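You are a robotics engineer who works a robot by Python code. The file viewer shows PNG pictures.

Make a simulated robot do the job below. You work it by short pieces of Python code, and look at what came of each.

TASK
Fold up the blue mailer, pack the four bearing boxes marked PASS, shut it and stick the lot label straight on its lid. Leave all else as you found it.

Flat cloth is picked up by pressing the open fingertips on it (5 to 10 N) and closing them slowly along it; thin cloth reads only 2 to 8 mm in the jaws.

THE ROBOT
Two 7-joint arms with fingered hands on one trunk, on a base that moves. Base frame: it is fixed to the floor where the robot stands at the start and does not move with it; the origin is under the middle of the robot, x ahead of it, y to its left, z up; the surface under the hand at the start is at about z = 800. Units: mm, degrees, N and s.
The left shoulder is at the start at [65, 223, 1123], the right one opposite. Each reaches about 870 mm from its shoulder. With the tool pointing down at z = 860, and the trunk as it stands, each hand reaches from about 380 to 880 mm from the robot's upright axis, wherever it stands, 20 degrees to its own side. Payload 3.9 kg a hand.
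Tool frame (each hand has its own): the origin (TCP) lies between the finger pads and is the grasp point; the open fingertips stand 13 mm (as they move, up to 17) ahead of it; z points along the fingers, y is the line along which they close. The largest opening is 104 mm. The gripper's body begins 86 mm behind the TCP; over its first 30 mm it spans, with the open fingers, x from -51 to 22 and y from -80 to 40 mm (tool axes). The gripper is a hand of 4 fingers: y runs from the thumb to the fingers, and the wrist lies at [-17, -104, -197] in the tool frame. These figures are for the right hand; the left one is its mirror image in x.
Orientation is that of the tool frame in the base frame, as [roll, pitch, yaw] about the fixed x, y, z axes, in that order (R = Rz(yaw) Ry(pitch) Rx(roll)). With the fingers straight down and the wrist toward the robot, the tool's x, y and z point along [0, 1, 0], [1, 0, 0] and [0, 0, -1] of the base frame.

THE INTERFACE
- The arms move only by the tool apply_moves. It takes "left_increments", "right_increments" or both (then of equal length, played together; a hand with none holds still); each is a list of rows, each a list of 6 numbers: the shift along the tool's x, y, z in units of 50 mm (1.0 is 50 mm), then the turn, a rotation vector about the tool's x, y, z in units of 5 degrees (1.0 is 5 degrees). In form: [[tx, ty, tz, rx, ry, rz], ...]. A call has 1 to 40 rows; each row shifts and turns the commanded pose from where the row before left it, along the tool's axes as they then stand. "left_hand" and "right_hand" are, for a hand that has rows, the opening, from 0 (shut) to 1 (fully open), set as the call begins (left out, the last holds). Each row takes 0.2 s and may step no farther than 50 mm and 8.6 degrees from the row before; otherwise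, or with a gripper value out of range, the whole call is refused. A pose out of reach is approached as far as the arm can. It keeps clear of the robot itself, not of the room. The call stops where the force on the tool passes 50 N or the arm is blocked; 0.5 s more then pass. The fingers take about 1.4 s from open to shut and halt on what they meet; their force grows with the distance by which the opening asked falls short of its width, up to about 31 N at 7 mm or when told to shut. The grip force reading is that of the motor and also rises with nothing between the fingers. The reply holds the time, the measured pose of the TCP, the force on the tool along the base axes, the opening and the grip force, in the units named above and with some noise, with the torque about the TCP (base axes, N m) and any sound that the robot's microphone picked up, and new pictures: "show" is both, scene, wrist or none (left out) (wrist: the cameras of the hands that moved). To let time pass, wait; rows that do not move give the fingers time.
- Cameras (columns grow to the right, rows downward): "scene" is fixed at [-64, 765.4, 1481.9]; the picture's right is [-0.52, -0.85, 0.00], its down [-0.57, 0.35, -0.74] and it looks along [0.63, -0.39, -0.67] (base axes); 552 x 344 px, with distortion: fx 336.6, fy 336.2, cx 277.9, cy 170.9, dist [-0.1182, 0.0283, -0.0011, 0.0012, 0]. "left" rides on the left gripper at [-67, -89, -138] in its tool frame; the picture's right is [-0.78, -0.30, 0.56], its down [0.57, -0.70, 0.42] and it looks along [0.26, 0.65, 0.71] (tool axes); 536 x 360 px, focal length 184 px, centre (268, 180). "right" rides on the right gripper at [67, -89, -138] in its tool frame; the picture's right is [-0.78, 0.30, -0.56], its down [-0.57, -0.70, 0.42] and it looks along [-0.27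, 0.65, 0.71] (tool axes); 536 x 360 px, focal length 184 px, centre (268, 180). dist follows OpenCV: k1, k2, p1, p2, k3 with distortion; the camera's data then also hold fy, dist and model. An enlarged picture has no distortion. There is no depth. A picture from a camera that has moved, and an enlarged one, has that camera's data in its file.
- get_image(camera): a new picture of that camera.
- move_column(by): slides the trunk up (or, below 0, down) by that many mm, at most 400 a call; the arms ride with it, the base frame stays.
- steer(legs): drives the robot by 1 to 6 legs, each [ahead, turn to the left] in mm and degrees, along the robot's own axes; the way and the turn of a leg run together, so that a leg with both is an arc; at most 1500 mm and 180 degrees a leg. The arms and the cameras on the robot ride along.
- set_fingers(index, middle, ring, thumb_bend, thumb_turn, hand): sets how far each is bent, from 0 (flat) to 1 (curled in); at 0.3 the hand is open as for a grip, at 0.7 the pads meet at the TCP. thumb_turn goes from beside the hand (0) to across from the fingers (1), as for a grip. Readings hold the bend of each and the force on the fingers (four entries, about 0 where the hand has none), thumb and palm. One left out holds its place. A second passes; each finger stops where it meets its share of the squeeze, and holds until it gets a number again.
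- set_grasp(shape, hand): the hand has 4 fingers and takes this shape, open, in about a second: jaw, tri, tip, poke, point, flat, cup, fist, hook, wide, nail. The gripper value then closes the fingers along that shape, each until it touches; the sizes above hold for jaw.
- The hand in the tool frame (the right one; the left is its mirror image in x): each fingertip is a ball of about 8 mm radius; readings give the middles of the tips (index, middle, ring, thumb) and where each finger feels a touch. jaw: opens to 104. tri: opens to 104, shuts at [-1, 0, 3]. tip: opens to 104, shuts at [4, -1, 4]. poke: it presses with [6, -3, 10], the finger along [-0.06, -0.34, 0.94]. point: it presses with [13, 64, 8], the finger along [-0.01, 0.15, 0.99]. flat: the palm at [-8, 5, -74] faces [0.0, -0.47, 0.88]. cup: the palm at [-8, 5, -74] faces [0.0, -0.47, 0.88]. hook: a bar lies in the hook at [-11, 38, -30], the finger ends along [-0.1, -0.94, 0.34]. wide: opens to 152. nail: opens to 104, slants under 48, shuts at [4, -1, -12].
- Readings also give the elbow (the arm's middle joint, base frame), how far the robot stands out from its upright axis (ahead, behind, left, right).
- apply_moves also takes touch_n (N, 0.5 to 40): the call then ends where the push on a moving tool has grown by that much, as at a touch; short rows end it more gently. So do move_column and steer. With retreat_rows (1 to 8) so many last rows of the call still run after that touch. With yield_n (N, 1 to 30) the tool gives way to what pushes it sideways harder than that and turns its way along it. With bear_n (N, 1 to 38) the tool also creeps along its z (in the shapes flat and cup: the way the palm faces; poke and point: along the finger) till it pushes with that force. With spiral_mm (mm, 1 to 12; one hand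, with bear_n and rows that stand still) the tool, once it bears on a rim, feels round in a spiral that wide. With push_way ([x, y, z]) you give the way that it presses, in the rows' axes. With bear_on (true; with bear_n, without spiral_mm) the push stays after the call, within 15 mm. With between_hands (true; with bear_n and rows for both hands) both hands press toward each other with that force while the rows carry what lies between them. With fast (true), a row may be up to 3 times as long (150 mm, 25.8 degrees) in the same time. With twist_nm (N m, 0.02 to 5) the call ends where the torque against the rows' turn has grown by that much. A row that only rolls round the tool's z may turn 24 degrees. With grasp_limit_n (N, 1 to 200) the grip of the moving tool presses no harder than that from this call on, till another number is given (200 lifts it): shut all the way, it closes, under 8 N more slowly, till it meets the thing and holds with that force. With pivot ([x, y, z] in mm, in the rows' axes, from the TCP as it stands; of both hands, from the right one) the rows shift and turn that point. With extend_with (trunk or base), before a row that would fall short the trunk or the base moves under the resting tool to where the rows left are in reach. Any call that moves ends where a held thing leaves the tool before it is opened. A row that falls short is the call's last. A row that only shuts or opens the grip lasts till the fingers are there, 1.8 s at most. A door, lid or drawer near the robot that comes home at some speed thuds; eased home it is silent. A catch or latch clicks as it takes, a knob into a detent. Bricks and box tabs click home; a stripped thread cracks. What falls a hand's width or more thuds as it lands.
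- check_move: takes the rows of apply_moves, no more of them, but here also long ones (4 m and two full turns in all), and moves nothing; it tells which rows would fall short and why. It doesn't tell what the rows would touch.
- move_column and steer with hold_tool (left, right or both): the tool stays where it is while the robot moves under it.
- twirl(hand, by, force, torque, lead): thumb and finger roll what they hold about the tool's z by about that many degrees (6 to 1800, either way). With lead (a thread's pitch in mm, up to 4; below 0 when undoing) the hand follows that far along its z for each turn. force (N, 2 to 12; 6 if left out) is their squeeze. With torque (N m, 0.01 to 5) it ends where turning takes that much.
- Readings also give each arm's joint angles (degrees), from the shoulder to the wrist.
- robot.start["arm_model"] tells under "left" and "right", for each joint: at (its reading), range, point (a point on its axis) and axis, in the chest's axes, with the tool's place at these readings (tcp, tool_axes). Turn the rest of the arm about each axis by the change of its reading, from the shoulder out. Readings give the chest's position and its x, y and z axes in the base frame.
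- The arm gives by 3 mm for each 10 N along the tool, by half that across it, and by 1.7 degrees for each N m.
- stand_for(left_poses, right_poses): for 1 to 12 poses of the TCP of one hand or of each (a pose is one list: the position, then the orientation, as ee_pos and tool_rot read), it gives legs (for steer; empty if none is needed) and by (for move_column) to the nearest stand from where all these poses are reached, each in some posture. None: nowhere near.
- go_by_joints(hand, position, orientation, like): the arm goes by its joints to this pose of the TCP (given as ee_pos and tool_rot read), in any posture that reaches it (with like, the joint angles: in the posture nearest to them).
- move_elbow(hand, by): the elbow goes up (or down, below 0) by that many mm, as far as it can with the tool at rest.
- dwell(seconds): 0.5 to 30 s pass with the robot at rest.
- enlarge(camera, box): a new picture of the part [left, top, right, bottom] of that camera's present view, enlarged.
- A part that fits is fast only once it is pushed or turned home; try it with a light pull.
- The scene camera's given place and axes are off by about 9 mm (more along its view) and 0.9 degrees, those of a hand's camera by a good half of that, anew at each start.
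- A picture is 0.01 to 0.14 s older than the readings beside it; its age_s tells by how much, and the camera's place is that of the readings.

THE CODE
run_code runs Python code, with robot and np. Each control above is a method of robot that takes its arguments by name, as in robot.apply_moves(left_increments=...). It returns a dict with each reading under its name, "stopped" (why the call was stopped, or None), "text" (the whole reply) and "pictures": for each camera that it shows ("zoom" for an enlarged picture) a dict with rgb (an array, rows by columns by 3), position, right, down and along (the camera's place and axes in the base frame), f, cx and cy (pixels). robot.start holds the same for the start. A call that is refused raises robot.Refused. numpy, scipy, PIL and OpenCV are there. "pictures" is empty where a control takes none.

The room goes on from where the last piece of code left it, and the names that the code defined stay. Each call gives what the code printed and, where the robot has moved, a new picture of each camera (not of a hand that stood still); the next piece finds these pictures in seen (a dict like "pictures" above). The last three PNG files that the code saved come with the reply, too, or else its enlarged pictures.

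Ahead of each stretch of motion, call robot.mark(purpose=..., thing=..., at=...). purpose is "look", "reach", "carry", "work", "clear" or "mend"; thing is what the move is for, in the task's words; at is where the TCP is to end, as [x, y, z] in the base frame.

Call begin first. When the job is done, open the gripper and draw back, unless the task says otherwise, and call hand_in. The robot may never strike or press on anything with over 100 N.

Request:
begin()

```text
The code runs in /workdir/runs/start0.
time: 0.0
left_ee_pos: [376.9, 474.0, 1010.6]
left_tool_rot: [179.9, 0.1, 90.1]
left_wrist_force: [0.0, -0.2, -0.3]
left_torque: [0.02, -0.02, -0.02]
left_finger_gap: 103.6
left_grip_force: 0.1
left_shape: jaw
left_bend: [0.3, 0.3, 0.3, 0.3, 0.98]
left_finger forces: [0.1, 0.0, 0.1, 0.0, 0.0, 0.0]
left_fingertips: [[-11.4, 59.0, 3.4], [11.5, 60.6, 3.9], [34.5, 60.8, -0.2], [0.6, -60.2, 1.4]]
left_joint angles: [-13.5, 49.4, 49.2, 135.3, 69.5, -101.4, 9.0]
left_elbow: [28.7, 455.5, 955.1]
right_ee_pos: [524.2, 65.2, 997.5]
right_tool_rot: [180.0, 0.1, 90.0]
right_wrist_force: [0.8, 0.0, -0.5]
right_torque: [0.01, -0.01, -0.01]
right_finger_gap: 103.8
right_grip_force: 0.0
right_shape: jaw
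right_bend: [0.3, 0.3, 0.3, 0.3, 0.98]
right_finger forces: [0.0, 0.0, 0.1, 0.0, 0.0, 0.0]
right_fingertips: [[11.6, 59.1, 2.9], [-10.9, 59.9, 4.7], [-34.9, 58.7, -0.1], [-0.8, -60.4, 1.0]]
right_joint angles: [90.7, 39.2, -65.6, 97.9, -117.9, 88.9, -104.1]
right_elbow: [365.7, -289.4, 1181.5]
trunk travel left (down, up): [-575.0, 365.0]
robot x, y, heading: [1.0, 0.7, -0.0]
stands out: [602.0, 235.0, 531.0, 353.0]
chest position: [-0.0, 0.0, 1120.8]
chest axes: [[1.0, 0.0, -0.0001], [0.0, 1.0, -0.0002], [0.0001, 0.0002, 1.0]]
at 0 s; pictures: scene, right, left
```

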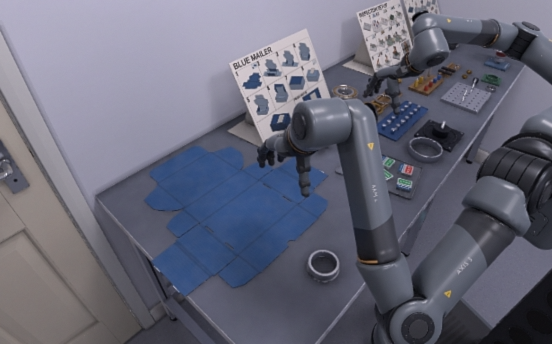

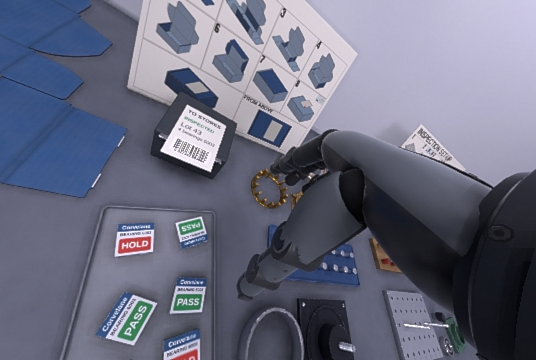

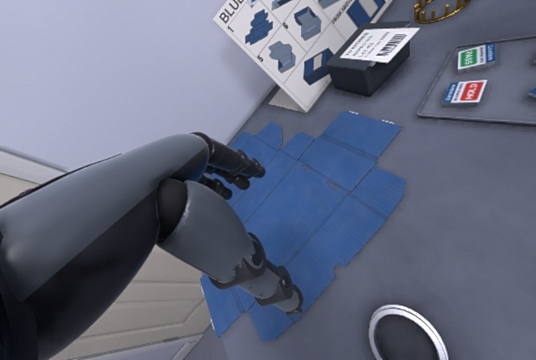

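```python
print(robot.start.keys())
for k,v in robot.start['pictures'].items():
    print(k,{a:b for a,b in v.items() if a!='rgb'})
print(robot.start['arm_model'])
from PIL import Image
def save(p,name):
    Image.fromarray(np.asarray(p['rgb']).astype(np.uint8)).save(name)
r=robot.enlarge(camera='scene',box=[220,20,340,150]); save(r['pictures']['zoom'],'a.png'); print({a:b for a,b in r['pictures']['zoom'].items() if a!='rgb'}, r['pictures']['zoom']['rgb'].shape)
r=robot.enlarge(camera='right',box=[120,0,370,160]); save(r['pictures']['zoom'],'b.png')
r=robot.enlarge(camera='scene',box=[130,130,350,310]); save(r['pictures']['zoom'],'c.png')
```

```text
dict_keys(['stopped', 'text', 'time', 'left_ee_pos', 'left_tool_rot', 'left_wrist_force', 'left_torque', 'left_finger_gap', 'left_grip_force', 'left_shape', 'left_bend', 'left_finger forces', 'left_fingertips', 'left_joint angles', 'left_elbow', 'right_ee_pos', 'right_tool_rot', 'right_wrist_force', 'right_torque', 'right_finger_gap', 'right_grip_force', 'right_shape', 'right_bend', 'right_finger forces', 'right_fingertips', 'right_joint angles', 'right_elbow', 'trunk travel left (down, up)', 'robot x, y, heading', 'stands out', 'chest position', 'chest axes', 'pictures', 'arm_model'])
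scene {'position': array([ -64. ,  765.4, 1481.9]), 'right': array([-0.5202, -0.8541,  0.    ]), 'down': array([-0.5731,  0.349 , -0.7415]), 'along': array([ 0.6333, -0.3857, -0.671 ]), 'f': 336.6, 'cx': 277.9, 'cy': 170.9, 'fy': 336.2, 'dist': array([-0.1182,  0.0283, -0.0011,  0.0012,  0.    ]), 'model': 'radial', 'age_s': 0.097}
right {'position': array([ 435.3,  132.1, 1136.6]), 'right': array([ 0.2973, -0.7749,  0.5576]), 'down': array([-0.7019, -0.5734, -0.4226]), 'along': array([ 0.6473, -0.2657, -0.7145]), 'f': 183.5, 'cx': 268.0, 'cy': 180.0, 'age_s': 0.015}
left {'position': array([ 287.7,  408. , 1147.6]), 'right': array([-0.2953, -0.7768, -0.5563]), 'down': array([-0.7023,  0.5712, -0.4247]), 'along': array([ 0.6477,  0.2653, -0.7142]), 'f': 183.5, 'cx': 268.0, 'cy': 180.0, 'age_s': 0.017}
{'left': {'at': [-13.54, 49.44, 49.22, 135.25, 69.49, -101.4, 9.03], 'range': [[-66.0, 170.0], [-23.0, 147.0], [-147.0, 147.0], [2.0, 144.0], [-164.0, 164.0], [-115.0, 115.0], [-172.0, 172.0]], 'point': [[69.8, 153.4, 0.1], [65.0, 222.7, 0.7], [47.9, 288.0, -53.8], [29.5, 456.5, -168.4], [112.2, 467.0, -91.9], [271.5, 492.1, 85.5], [304.6, 492.1, 41.6]], 'axis': [[0.0, -0.9553, -0.2957], [0.9722, 0.0692, -0.2235], [0.1979, -0.7528, 0.6277], [0.6546, -0.3751, -0.6563], [-0.6542, 0.154, -0.7405], [-0.1254, -0.9876, -0.0945], [-0.6018, 0.0, 0.7986]], 'slides': [False, False, False, False, False, False, False], 'tcp': [375.9, 475.3, -111.0], 'tool_axes': [[0.0001, 1.0, 0.0001], [1.0, -0.0001, 0.0], [0.0, 0.0001, -1.0]]}, 'right': {'at': [90.67, 39.21, -65.55, 97.92, -117.91, 88.94, -104.09], 'range': [[-66.0, 170.0], [-23.0, 147.0], [-147.0, 147.0], [2.0, 144.0], [-164.0, 164.0], [-115.0, 115.0], [-172.0, 172.0]], 'point': [[69.8, -153.7, 0.1], [90.4, -217.1, 19.9], [170.8, -247.9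, 30.4], [368.4, -292.1, 59.5], [419.6, -192.9, 78.0], [419.5, 46.8, 72.7], [452.6, 46.8, 28.7]], 'axis': [[0.0, -0.9554, 0.2954], [0.0119, -0.2954, -0.9553], [0.9269, -0.3551, 0.1213], [-0.166, -0.0982, 0.9812], [0.2055, 0.9697, 0.1319], [-0.7746, 0.2435, -0.5838], [0.6019, 0.0002, -0.7986]], 'slides': [False, False, False, False, False, False, False], 'tcp': [524.0, 63.6, -123.9], 'tool_axes': [[0.0, 1.0, 0.0002], [1.0, 0.0, 0.0001], [0.0001, 0.0002, -1.0]]}}
{'position': array([ -64. ,  765.4, 1481.9]), 'right': array([-0.5202, -0.8541,  0.    ]), 'down': array([-0.5731,  0.349 , -0.7415]), 'along': array([ 0.6333, -0.3857, -0.671 ]), 'f': 869.2, 'cx': 270.6, 'cy': 400.5, 'age_s': 0.097} (347, 552, 3)
at 0 s; pictures: a.png, b.png, c.png
```

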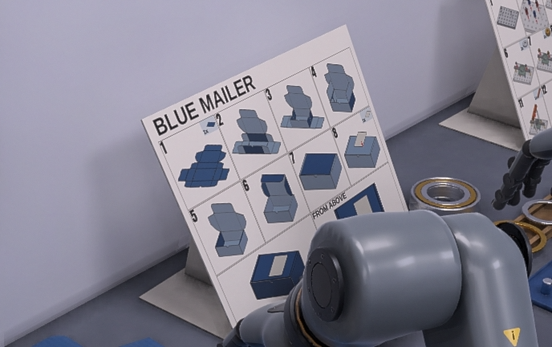

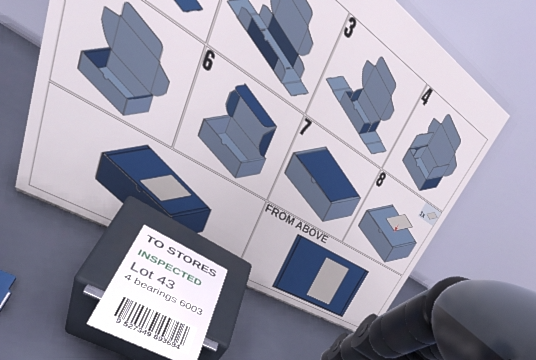

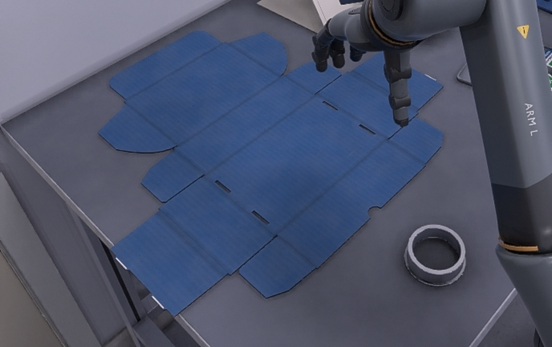

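```python
def zoom(cam,box,name=None,up=2):
    r=robot.enlarge(camera=cam,box=box); p=r['pictures']['zoom']
    if name:
        im=Image.fromarray(np.asarray(p['rgb']).astype(np.uint8))
        im=im.resize((int(im.width*up),int(im.height*up)),Image.LANCZOS); im.save(name)
    return p
z1=zoom('scene',[232,45,292,95],'a.png')
z2=zoom('scene',[268,35,328,90],'b.png')
z3=zoom('scene',[240,75,320,140],'c.png')
```

```text
at 0 s; pictures: a.png, b.png, c.png
```

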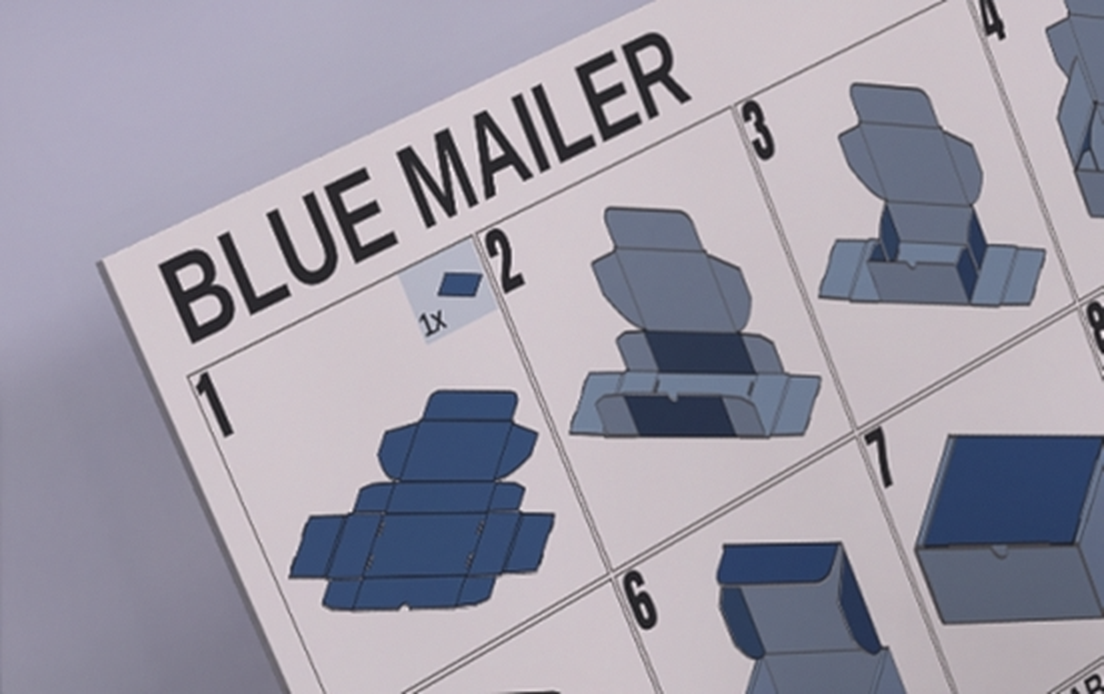

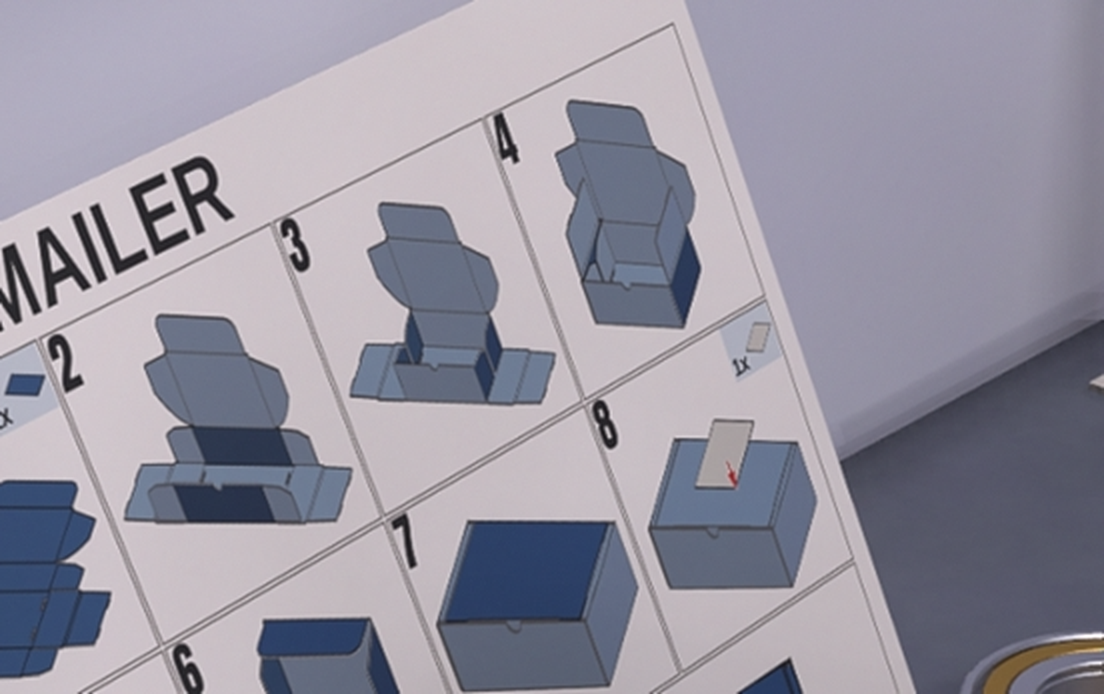

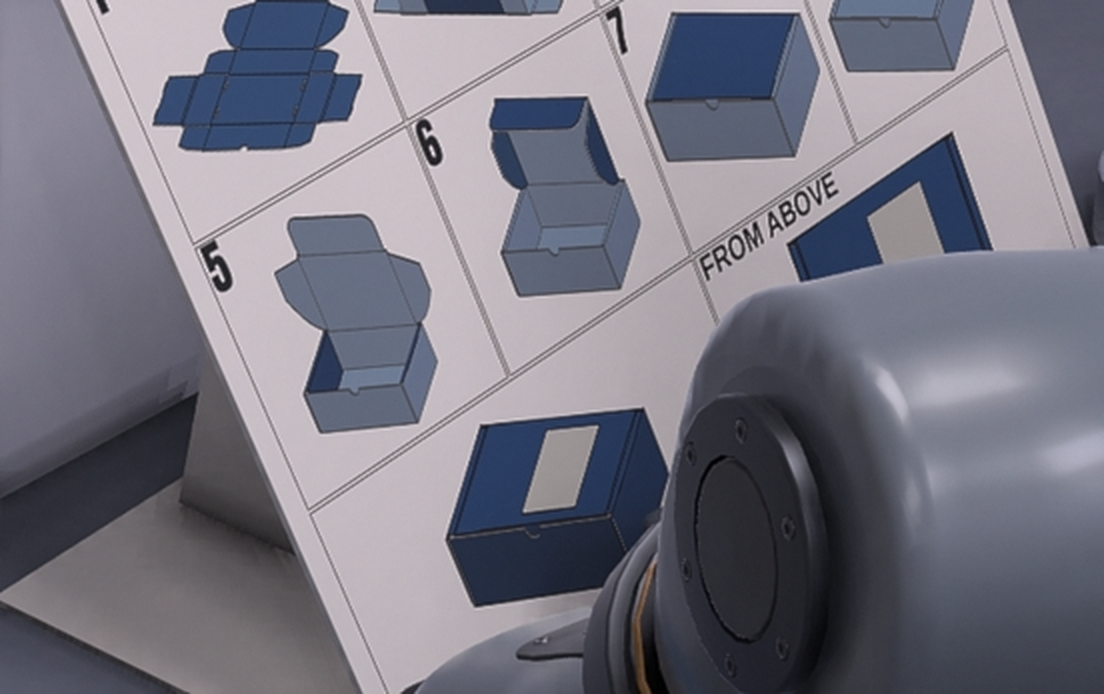

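```python
z1=zoom('right',[135,0,255,80],'a.png')
z2=zoom('right',[235,0,355,100],'b.png')
z3=zoom('right',[220,75,330,155],'c.png')
```

```text
at 0 s; pictures: a.png, b.png, c.png
```

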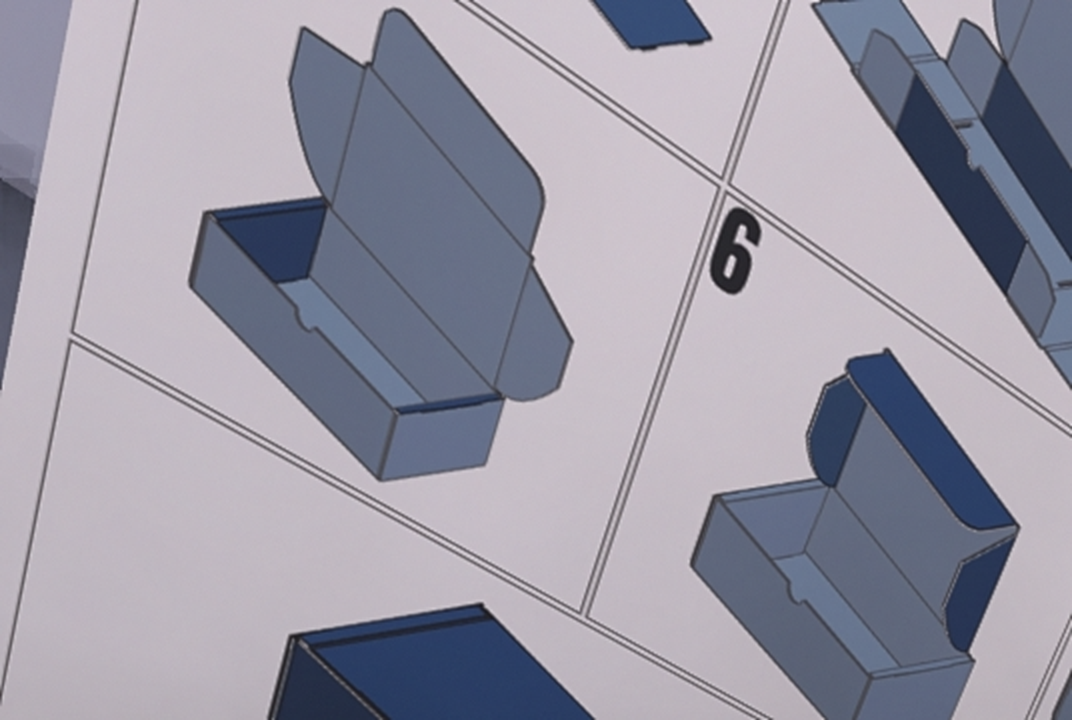

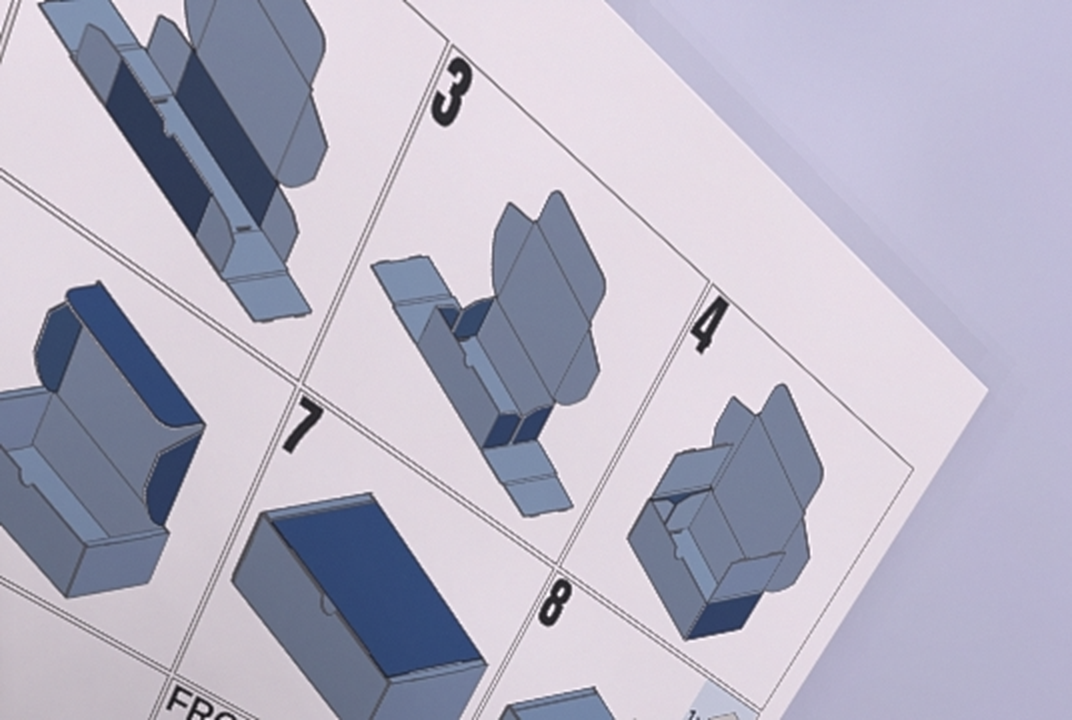

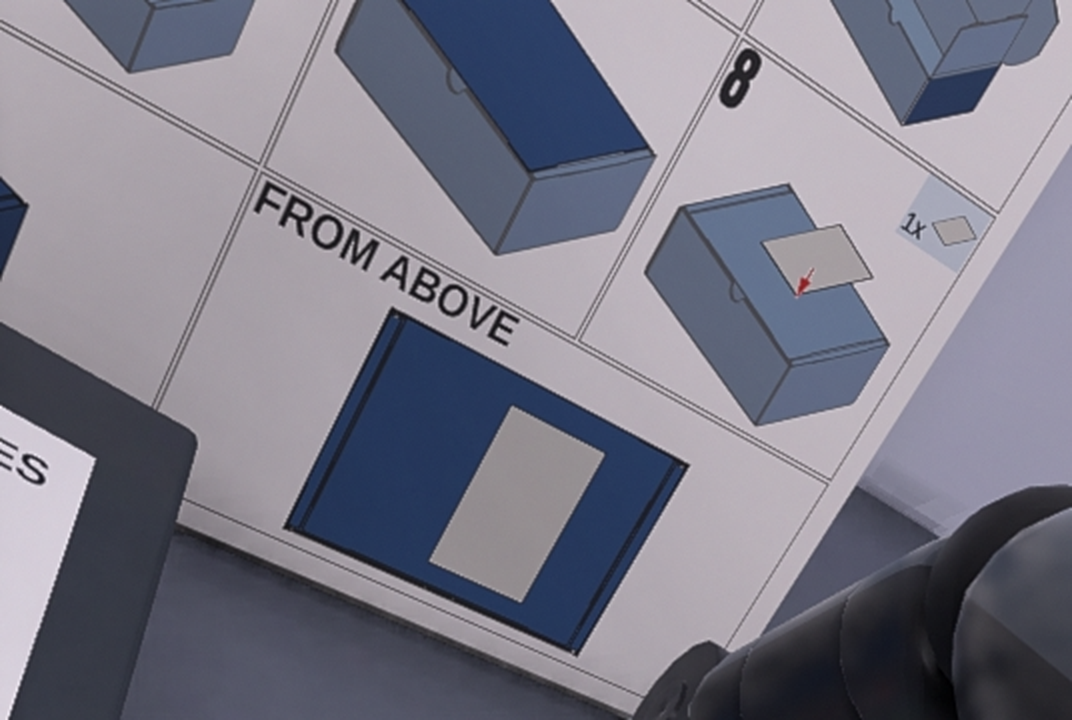

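```python
import cv2
from scipy.spatial.transform import Rotation as Rot
from PIL import ImageDraw
def proj(p,P):
    P=np.atleast_2d(np.asarray(P,float)); d=P-np.asarray(p['position'])
    x=d@np.asarray(p['right']); y=d@np.asarray(p['down']); z=d@np.asarray(p['along'])
    z=np.where(z<1,np.nan,z)
    x=x/z;y=y/z
    if 'dist' in p and p.get('dist') is not None:
        k1,k2,p1,p2,k3=p['dist']; r2=x*x+y*y; f=1+k1*r2+k2*r2*r2+k3*r2**3
        x,y=x*f+2*p1*x*y+p2*(r2+2*x*x), y*f+p1*(r2+2*y*y)+2*p2*x*y
    return np.stack([p['f']*x+p['cx'],p.get('fy',p['f'])*y+p['cy']],-1)
def ray(p,u,v):
    x=(u-p['cx'])/p['f']; y=(v-p['cy'])/p.get('fy',p['f'])
    if 'dist' in p and p.get('dist') is not None:
        q=cv2.undistortPoints(np.array([[[x,y]]],float),np.eye(3),np.asarray(p['dist'],float))[0,0]; x,y=q
    d=x*np.asarray(p['right'])+y*np.asarray(p['down'])+np.asarray(p['along'])
    return np.asarray(p['position'],float),d/np.linalg.norm(d)
def onz(p,u,v,z):
    o,d=ray(p,u,v); return o+d*(z-o[2])/d[2]
def tri(*rays):
    A=np.zeros((3,3));b=np.zeros(3)
    for o,d in rays:
        M=np.eye(3)-np.outer(d,d);A+=M;b+=M@o
    X=np.linalg.solve(A,b)
    return X,[float(np.linalg.norm((np.eye(3)-np.outer(d,d))@(X-o))) for o,d in rays]
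def ortho(ps,x0,x1,y0,y1,z,s=2.0,name=None,grid=50,gain=1.0):
    # up = +x, left = +y
    if isinstance(ps,dict): ps=[ps]
    H=int((x1-x0)*s);W=int((y1-y0)*s)
    xs=x1-(np.arange(H)+.5)/s; ys=y1-(np.arange(W)+.5)/s
    X,Y=np.meshgrid(xs,ys,indexing='ij')
    P=np.stack([X.ravel(),Y.ravel(),np.full(X.size,z)],-1)
    out=np.zeros((H,W,3),np.uint8)
    for p in ps:
        uv=np.nan_to_num(proj(p,P),nan=-10).reshape(H,W,2).astype(np.float32)
        rgb=np.asarray(p['rgb']).astype(np.uint8)
        im=cv2.remap(rgb,uv[...,0]-.5,uv[...,1]-.5,cv2.INTER_CUBIC,borderMode=cv2.BORDER_REPLICATE)
        m=(uv[...,0]>1)&(uv[...,0]<rgb.shape[1]-1)&(uv[...,1]>1)&(uv[...,1]<rgb.shape[0]-1)
        out[m]=im[m]
    out=np.clip(out*gain,0,255).astype(np.uint8)
    if name:
        im=Image.fromarray(out);dr=ImageDraw.Draw(im)
        if grid:
            for x in np.arange(np.ceil(x0/grid)*grid,x1,grid):
                for y in np.arange(np.ceil(y0/grid)*grid,y1,grid):
                    u=(y1-y)*s;v=(x1-x)*s
                    dr.line([u-3,v,u+3,v],fill=(255,255,0));dr.line([u,v-3,u,v+3],fill=(255,255,0))
                dr.text((2,(x1-x)*s-5),str(int(x)),fill=(255,255,0))
            for y in np.arange(np.ceil(y0/grid)*grid,y1,grid): dr.text(((y1-y)*s-8,2),str(int(y)),fill=(255,255,0))
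        im.save(name)
    return out
def tiles(cam,box,nx,ny):
    l,t,r,b=box; out=[]
    for i in range(nx):
        for j in range(ny):
            out.append(zoom(cam,[l+(r-l)*i/nx-3,t+(b-t)*j/ny-3,l+(r-l)*(i+1)/nx+3,t+(b-t)*(j+1)/ny+3]))
    return out
S0=robot.start['pictures']
Ts=tiles('scene',[130,130,350,310],3,3)
Tl=tiles('left',[190,90,420,350],2,3)
ortho([S0['scene']]+Ts,200,850,100,850,800,1.6,'a.png',gain=1.4)
ortho([S0['left']]+Tl,200,850,100,850,800,1.6,'b.png',gain=1.4)
ortho([S0['right']],200,850,-250,500,800,1.6,'c.png',gain=1.4)
```

```text
at 0 s; pictures: a.png, b.png, c.png
```

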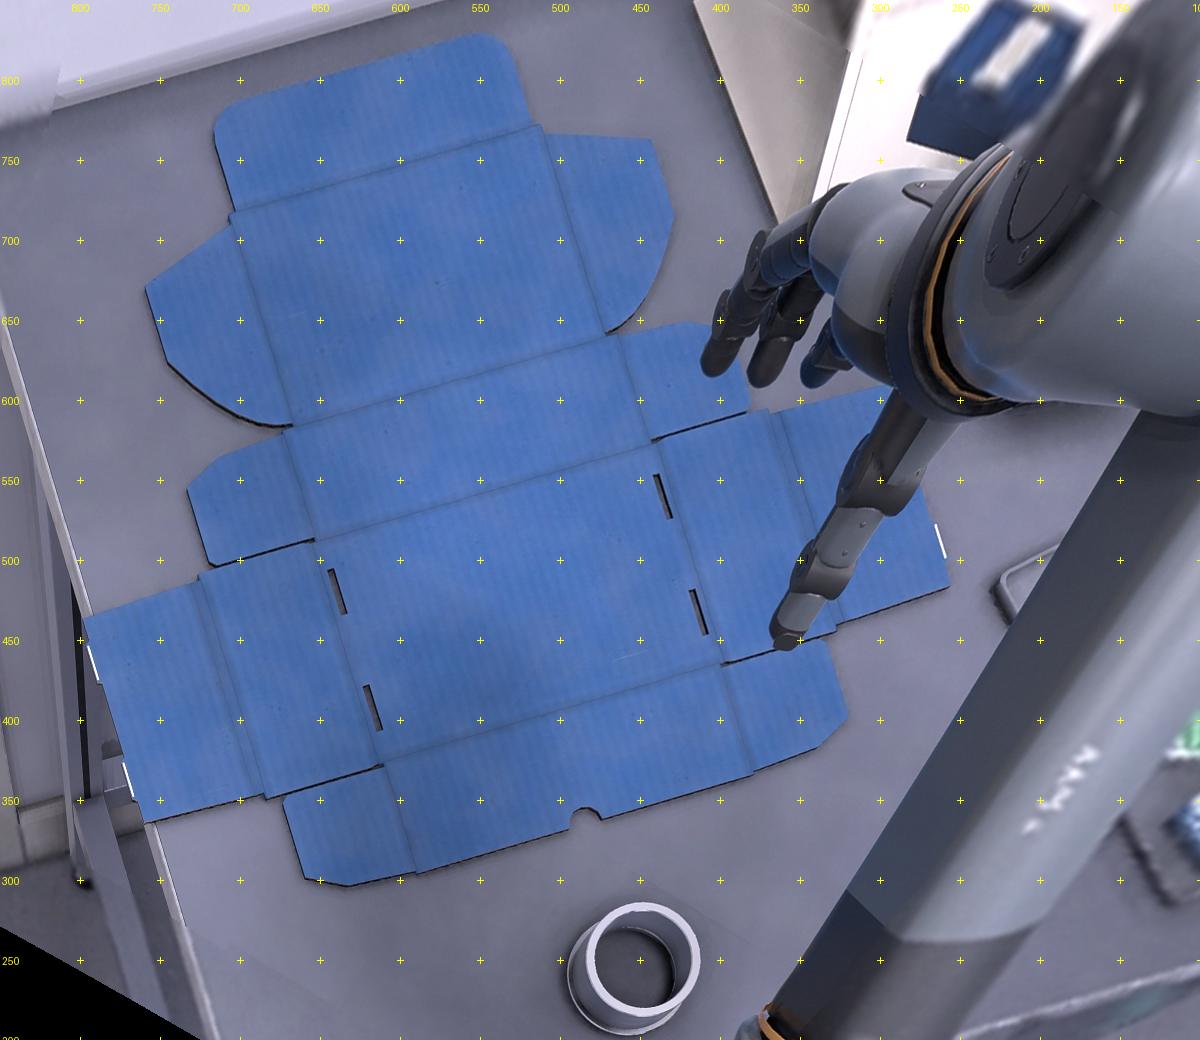

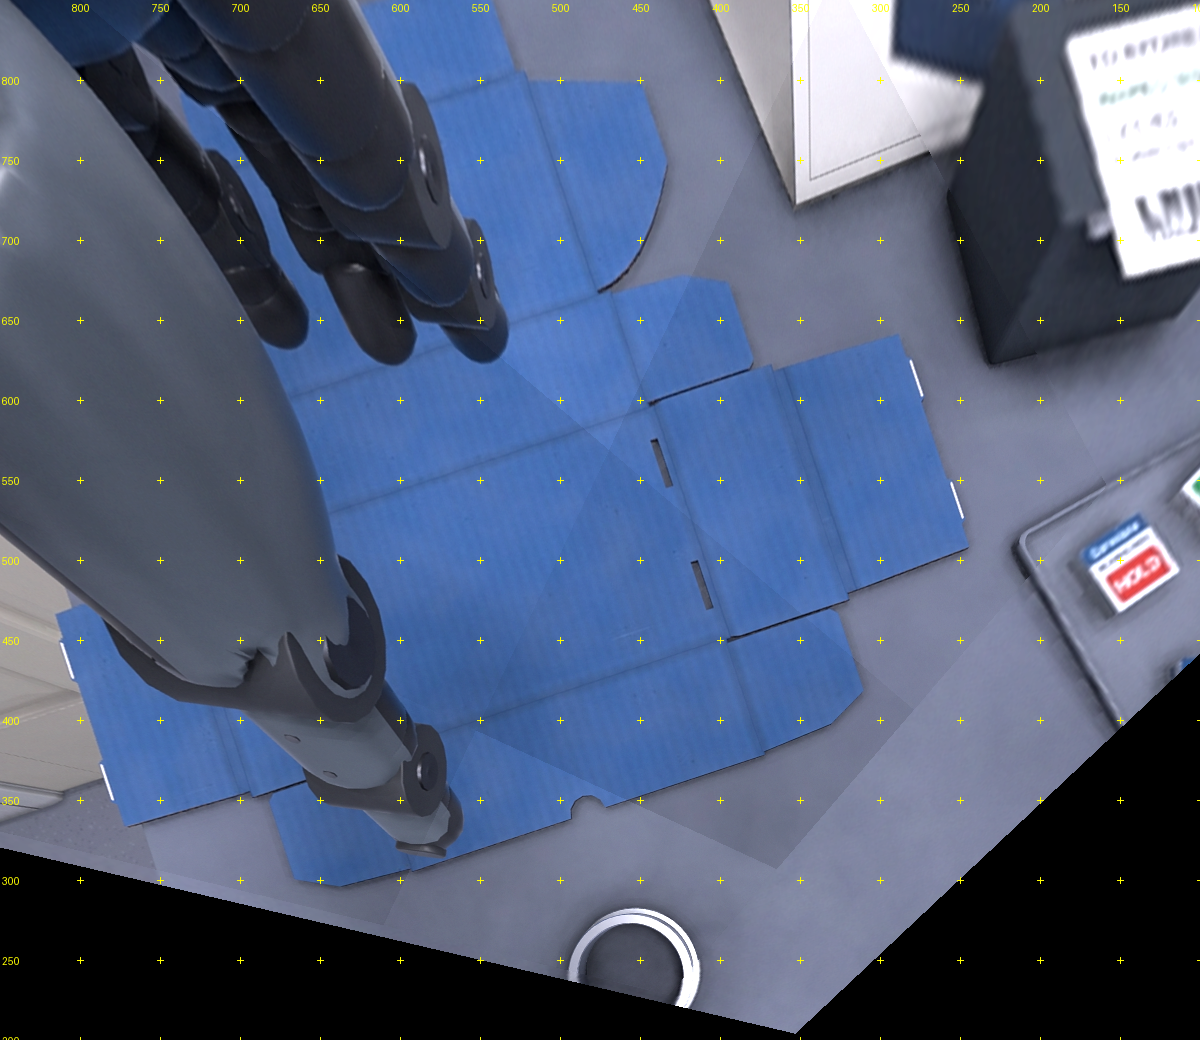

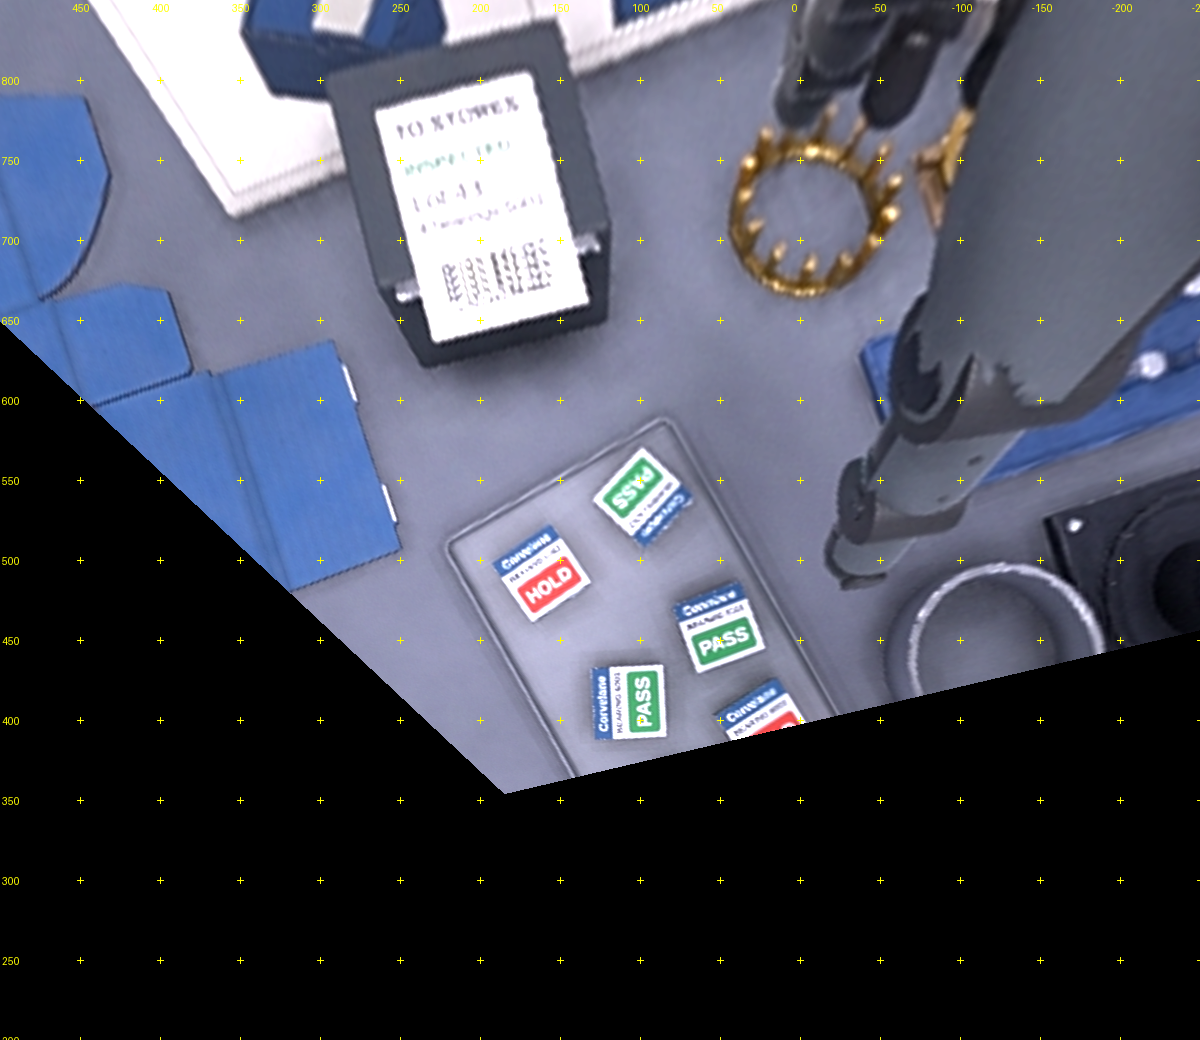

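```python
Ts2=tiles('scene',[0,0,552,344],4,4)
ortho([S0['scene']]+Ts2,-200,1200,-700,1000,800,0.75,'a.png',grid=100,gain=1.4)
z=zoom('scene',[350,90,480,210],'b.png')
z=zoom('scene',[276,150,552,344],'c.png')
```

```text
Traceback (most recent call last):
  File "code5", line 2, in <module>
    Ts2=tiles('scene',[0,0,552,344],4,4)
  File "code4", line 58, in tiles
    out.append(zoom(cam,[l+(r-l)*i/nx-3,t+(b-t)*j/ny-3,l+(r-l)*(i+1)/nx+3,t+(b-t)*(j+1)/ny+3]))
               ~~~~^^^^^^^^^^^^^^^^^^^^^^^^^^^^^^^^^^^^^^^^^^^^^^^^^^^^^^^^^^^^^^^^^^^^^^^^^^^
  File "code2", line 2, in zoom
    r=robot.enlarge(camera=cam,box=box); p=r['pictures']['zoom']
Refused: -3.0 is not a number from 0 to 552
at 0 s; pictures: none, as the robot has not moved
```

```python
def zoom(cam,box,name=None,up=2):
    W,H=(552,344) if cam=='scene' else (536,360)
    box=[float(np.clip(box[0],0,W)),float(np.clip(box[1],0,H)),float(np.clip(box[2],0,W)),float(np.clip(box[3],0,H))]
    r=robot.enlarge(camera=cam,box=box); p=r['pictures']['zoom']
    if name:
        im=Image.fromarray(np.asarray(p['rgb']).astype(np.uint8))
        im=im.resize((int(im.width*up),int(im.height*up)),Image.LANCZOS); im.save(name)
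    return p
Ts2=tiles('scene',[0,0,552,344],4,4)
ortho([S0['scene']]+Ts2,-200,1200,-700,1000,800,0.75,'a.png',grid=100,gain=1.4)
z=zoom('scene',[350,90,480,210],'b.png')
z=zoom('scene',[276,150,552,344],'c.png')
```

```text
at 0 s; pictures: a.png, b.png, c.png
```

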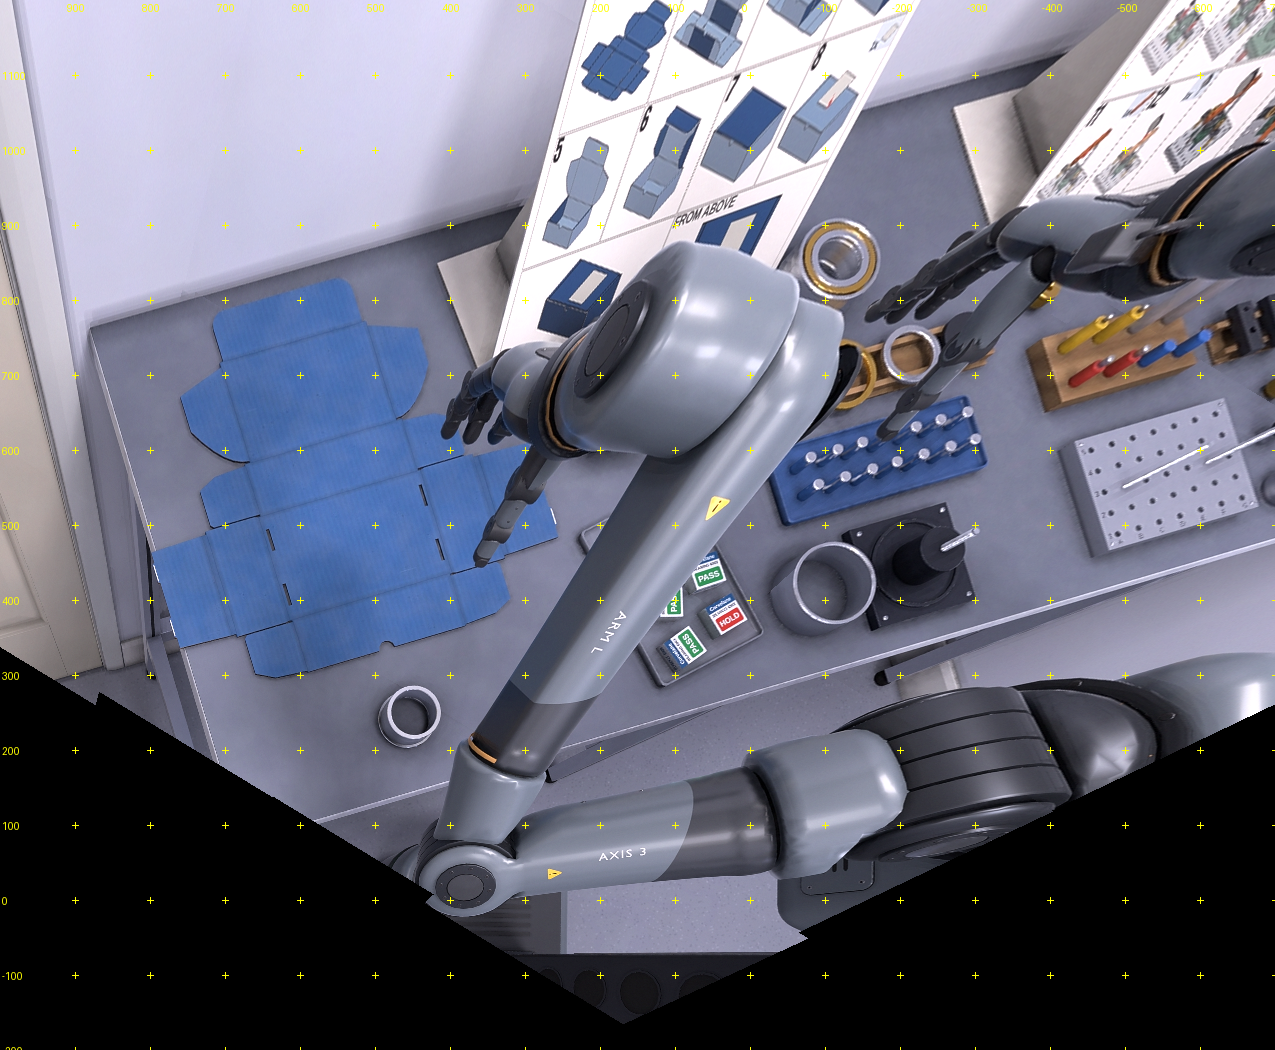

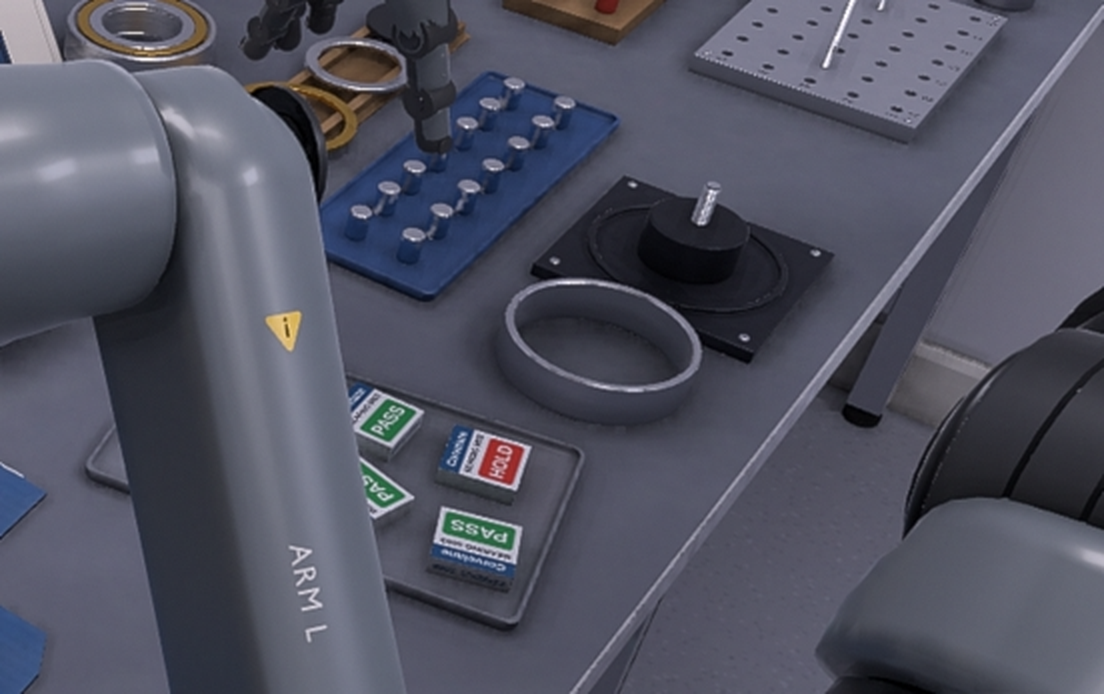

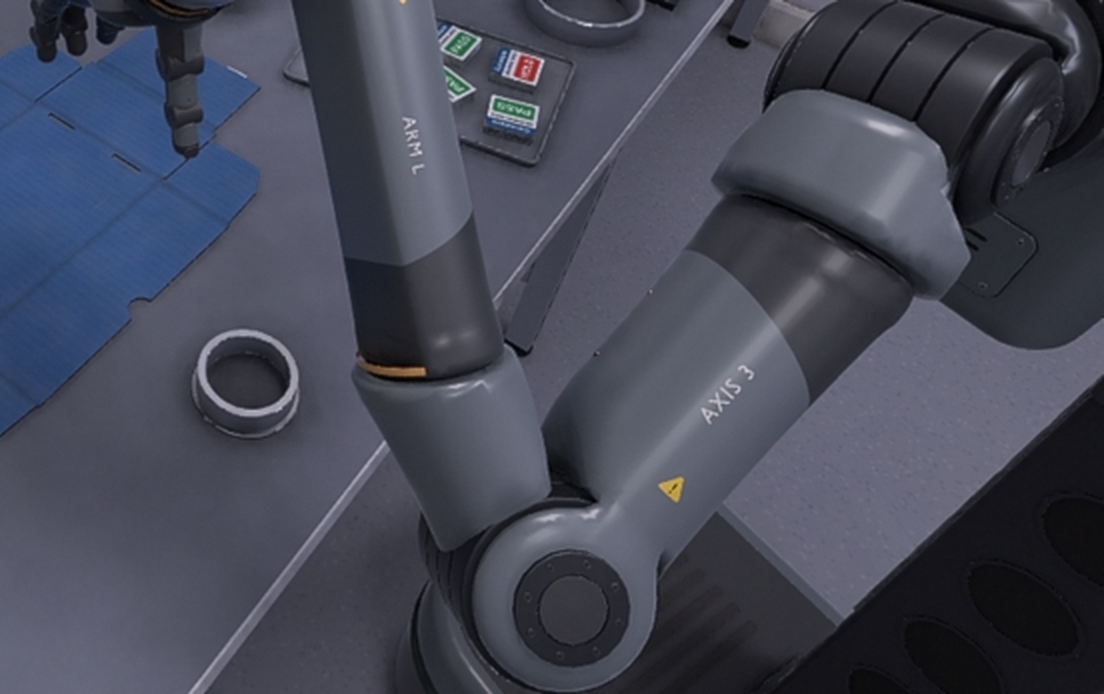

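```python
zoom('scene',[205,215,305,295],'a.png')
zoom('scene',[140,175,240,250],'b.png')
zoom('left',[320,100,415,220],'c.png')
```

```text
at 0 s; pictures: a.png, b.png, c.png
```

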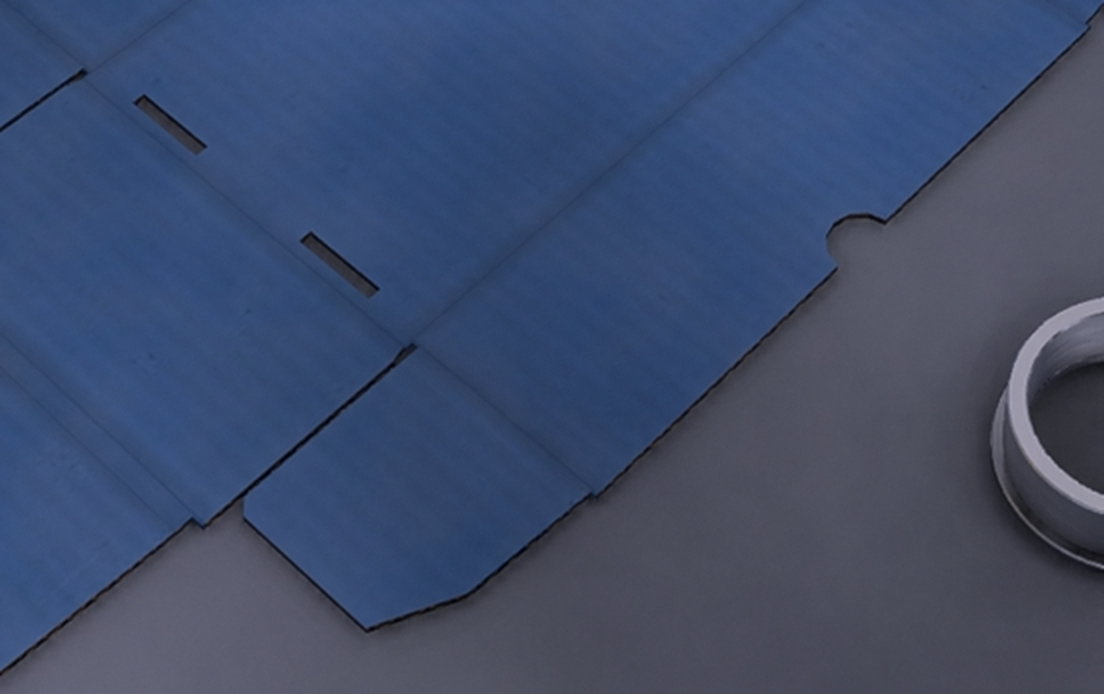

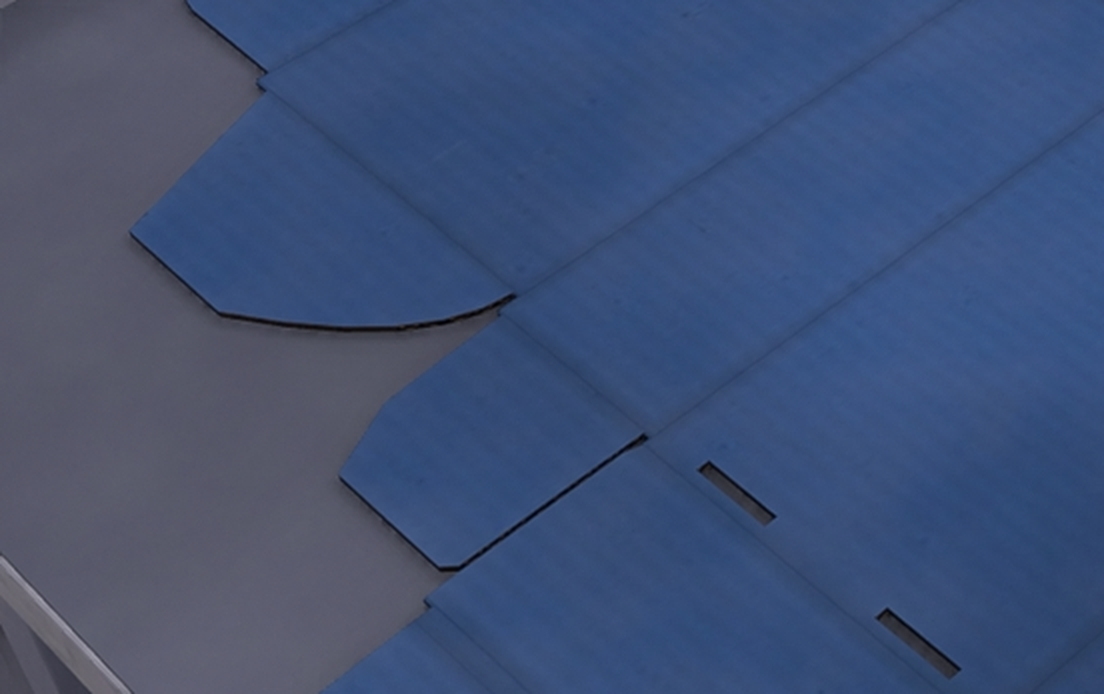

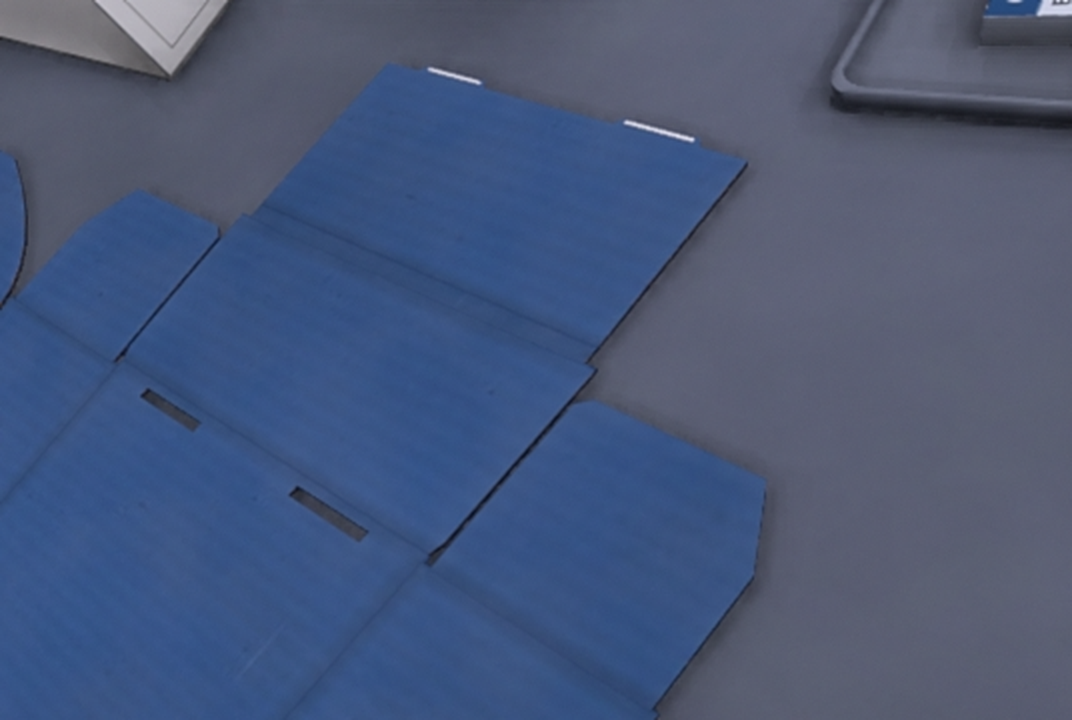

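```python
zoom('left',[320,15,430,105],'a.png')
zoom('right',[140,85,245,185],'b.png')
zoom('left',[290,200,400,330],'c.png')
```

```text
at 0 s; pictures: a.png, b.png, c.png
```

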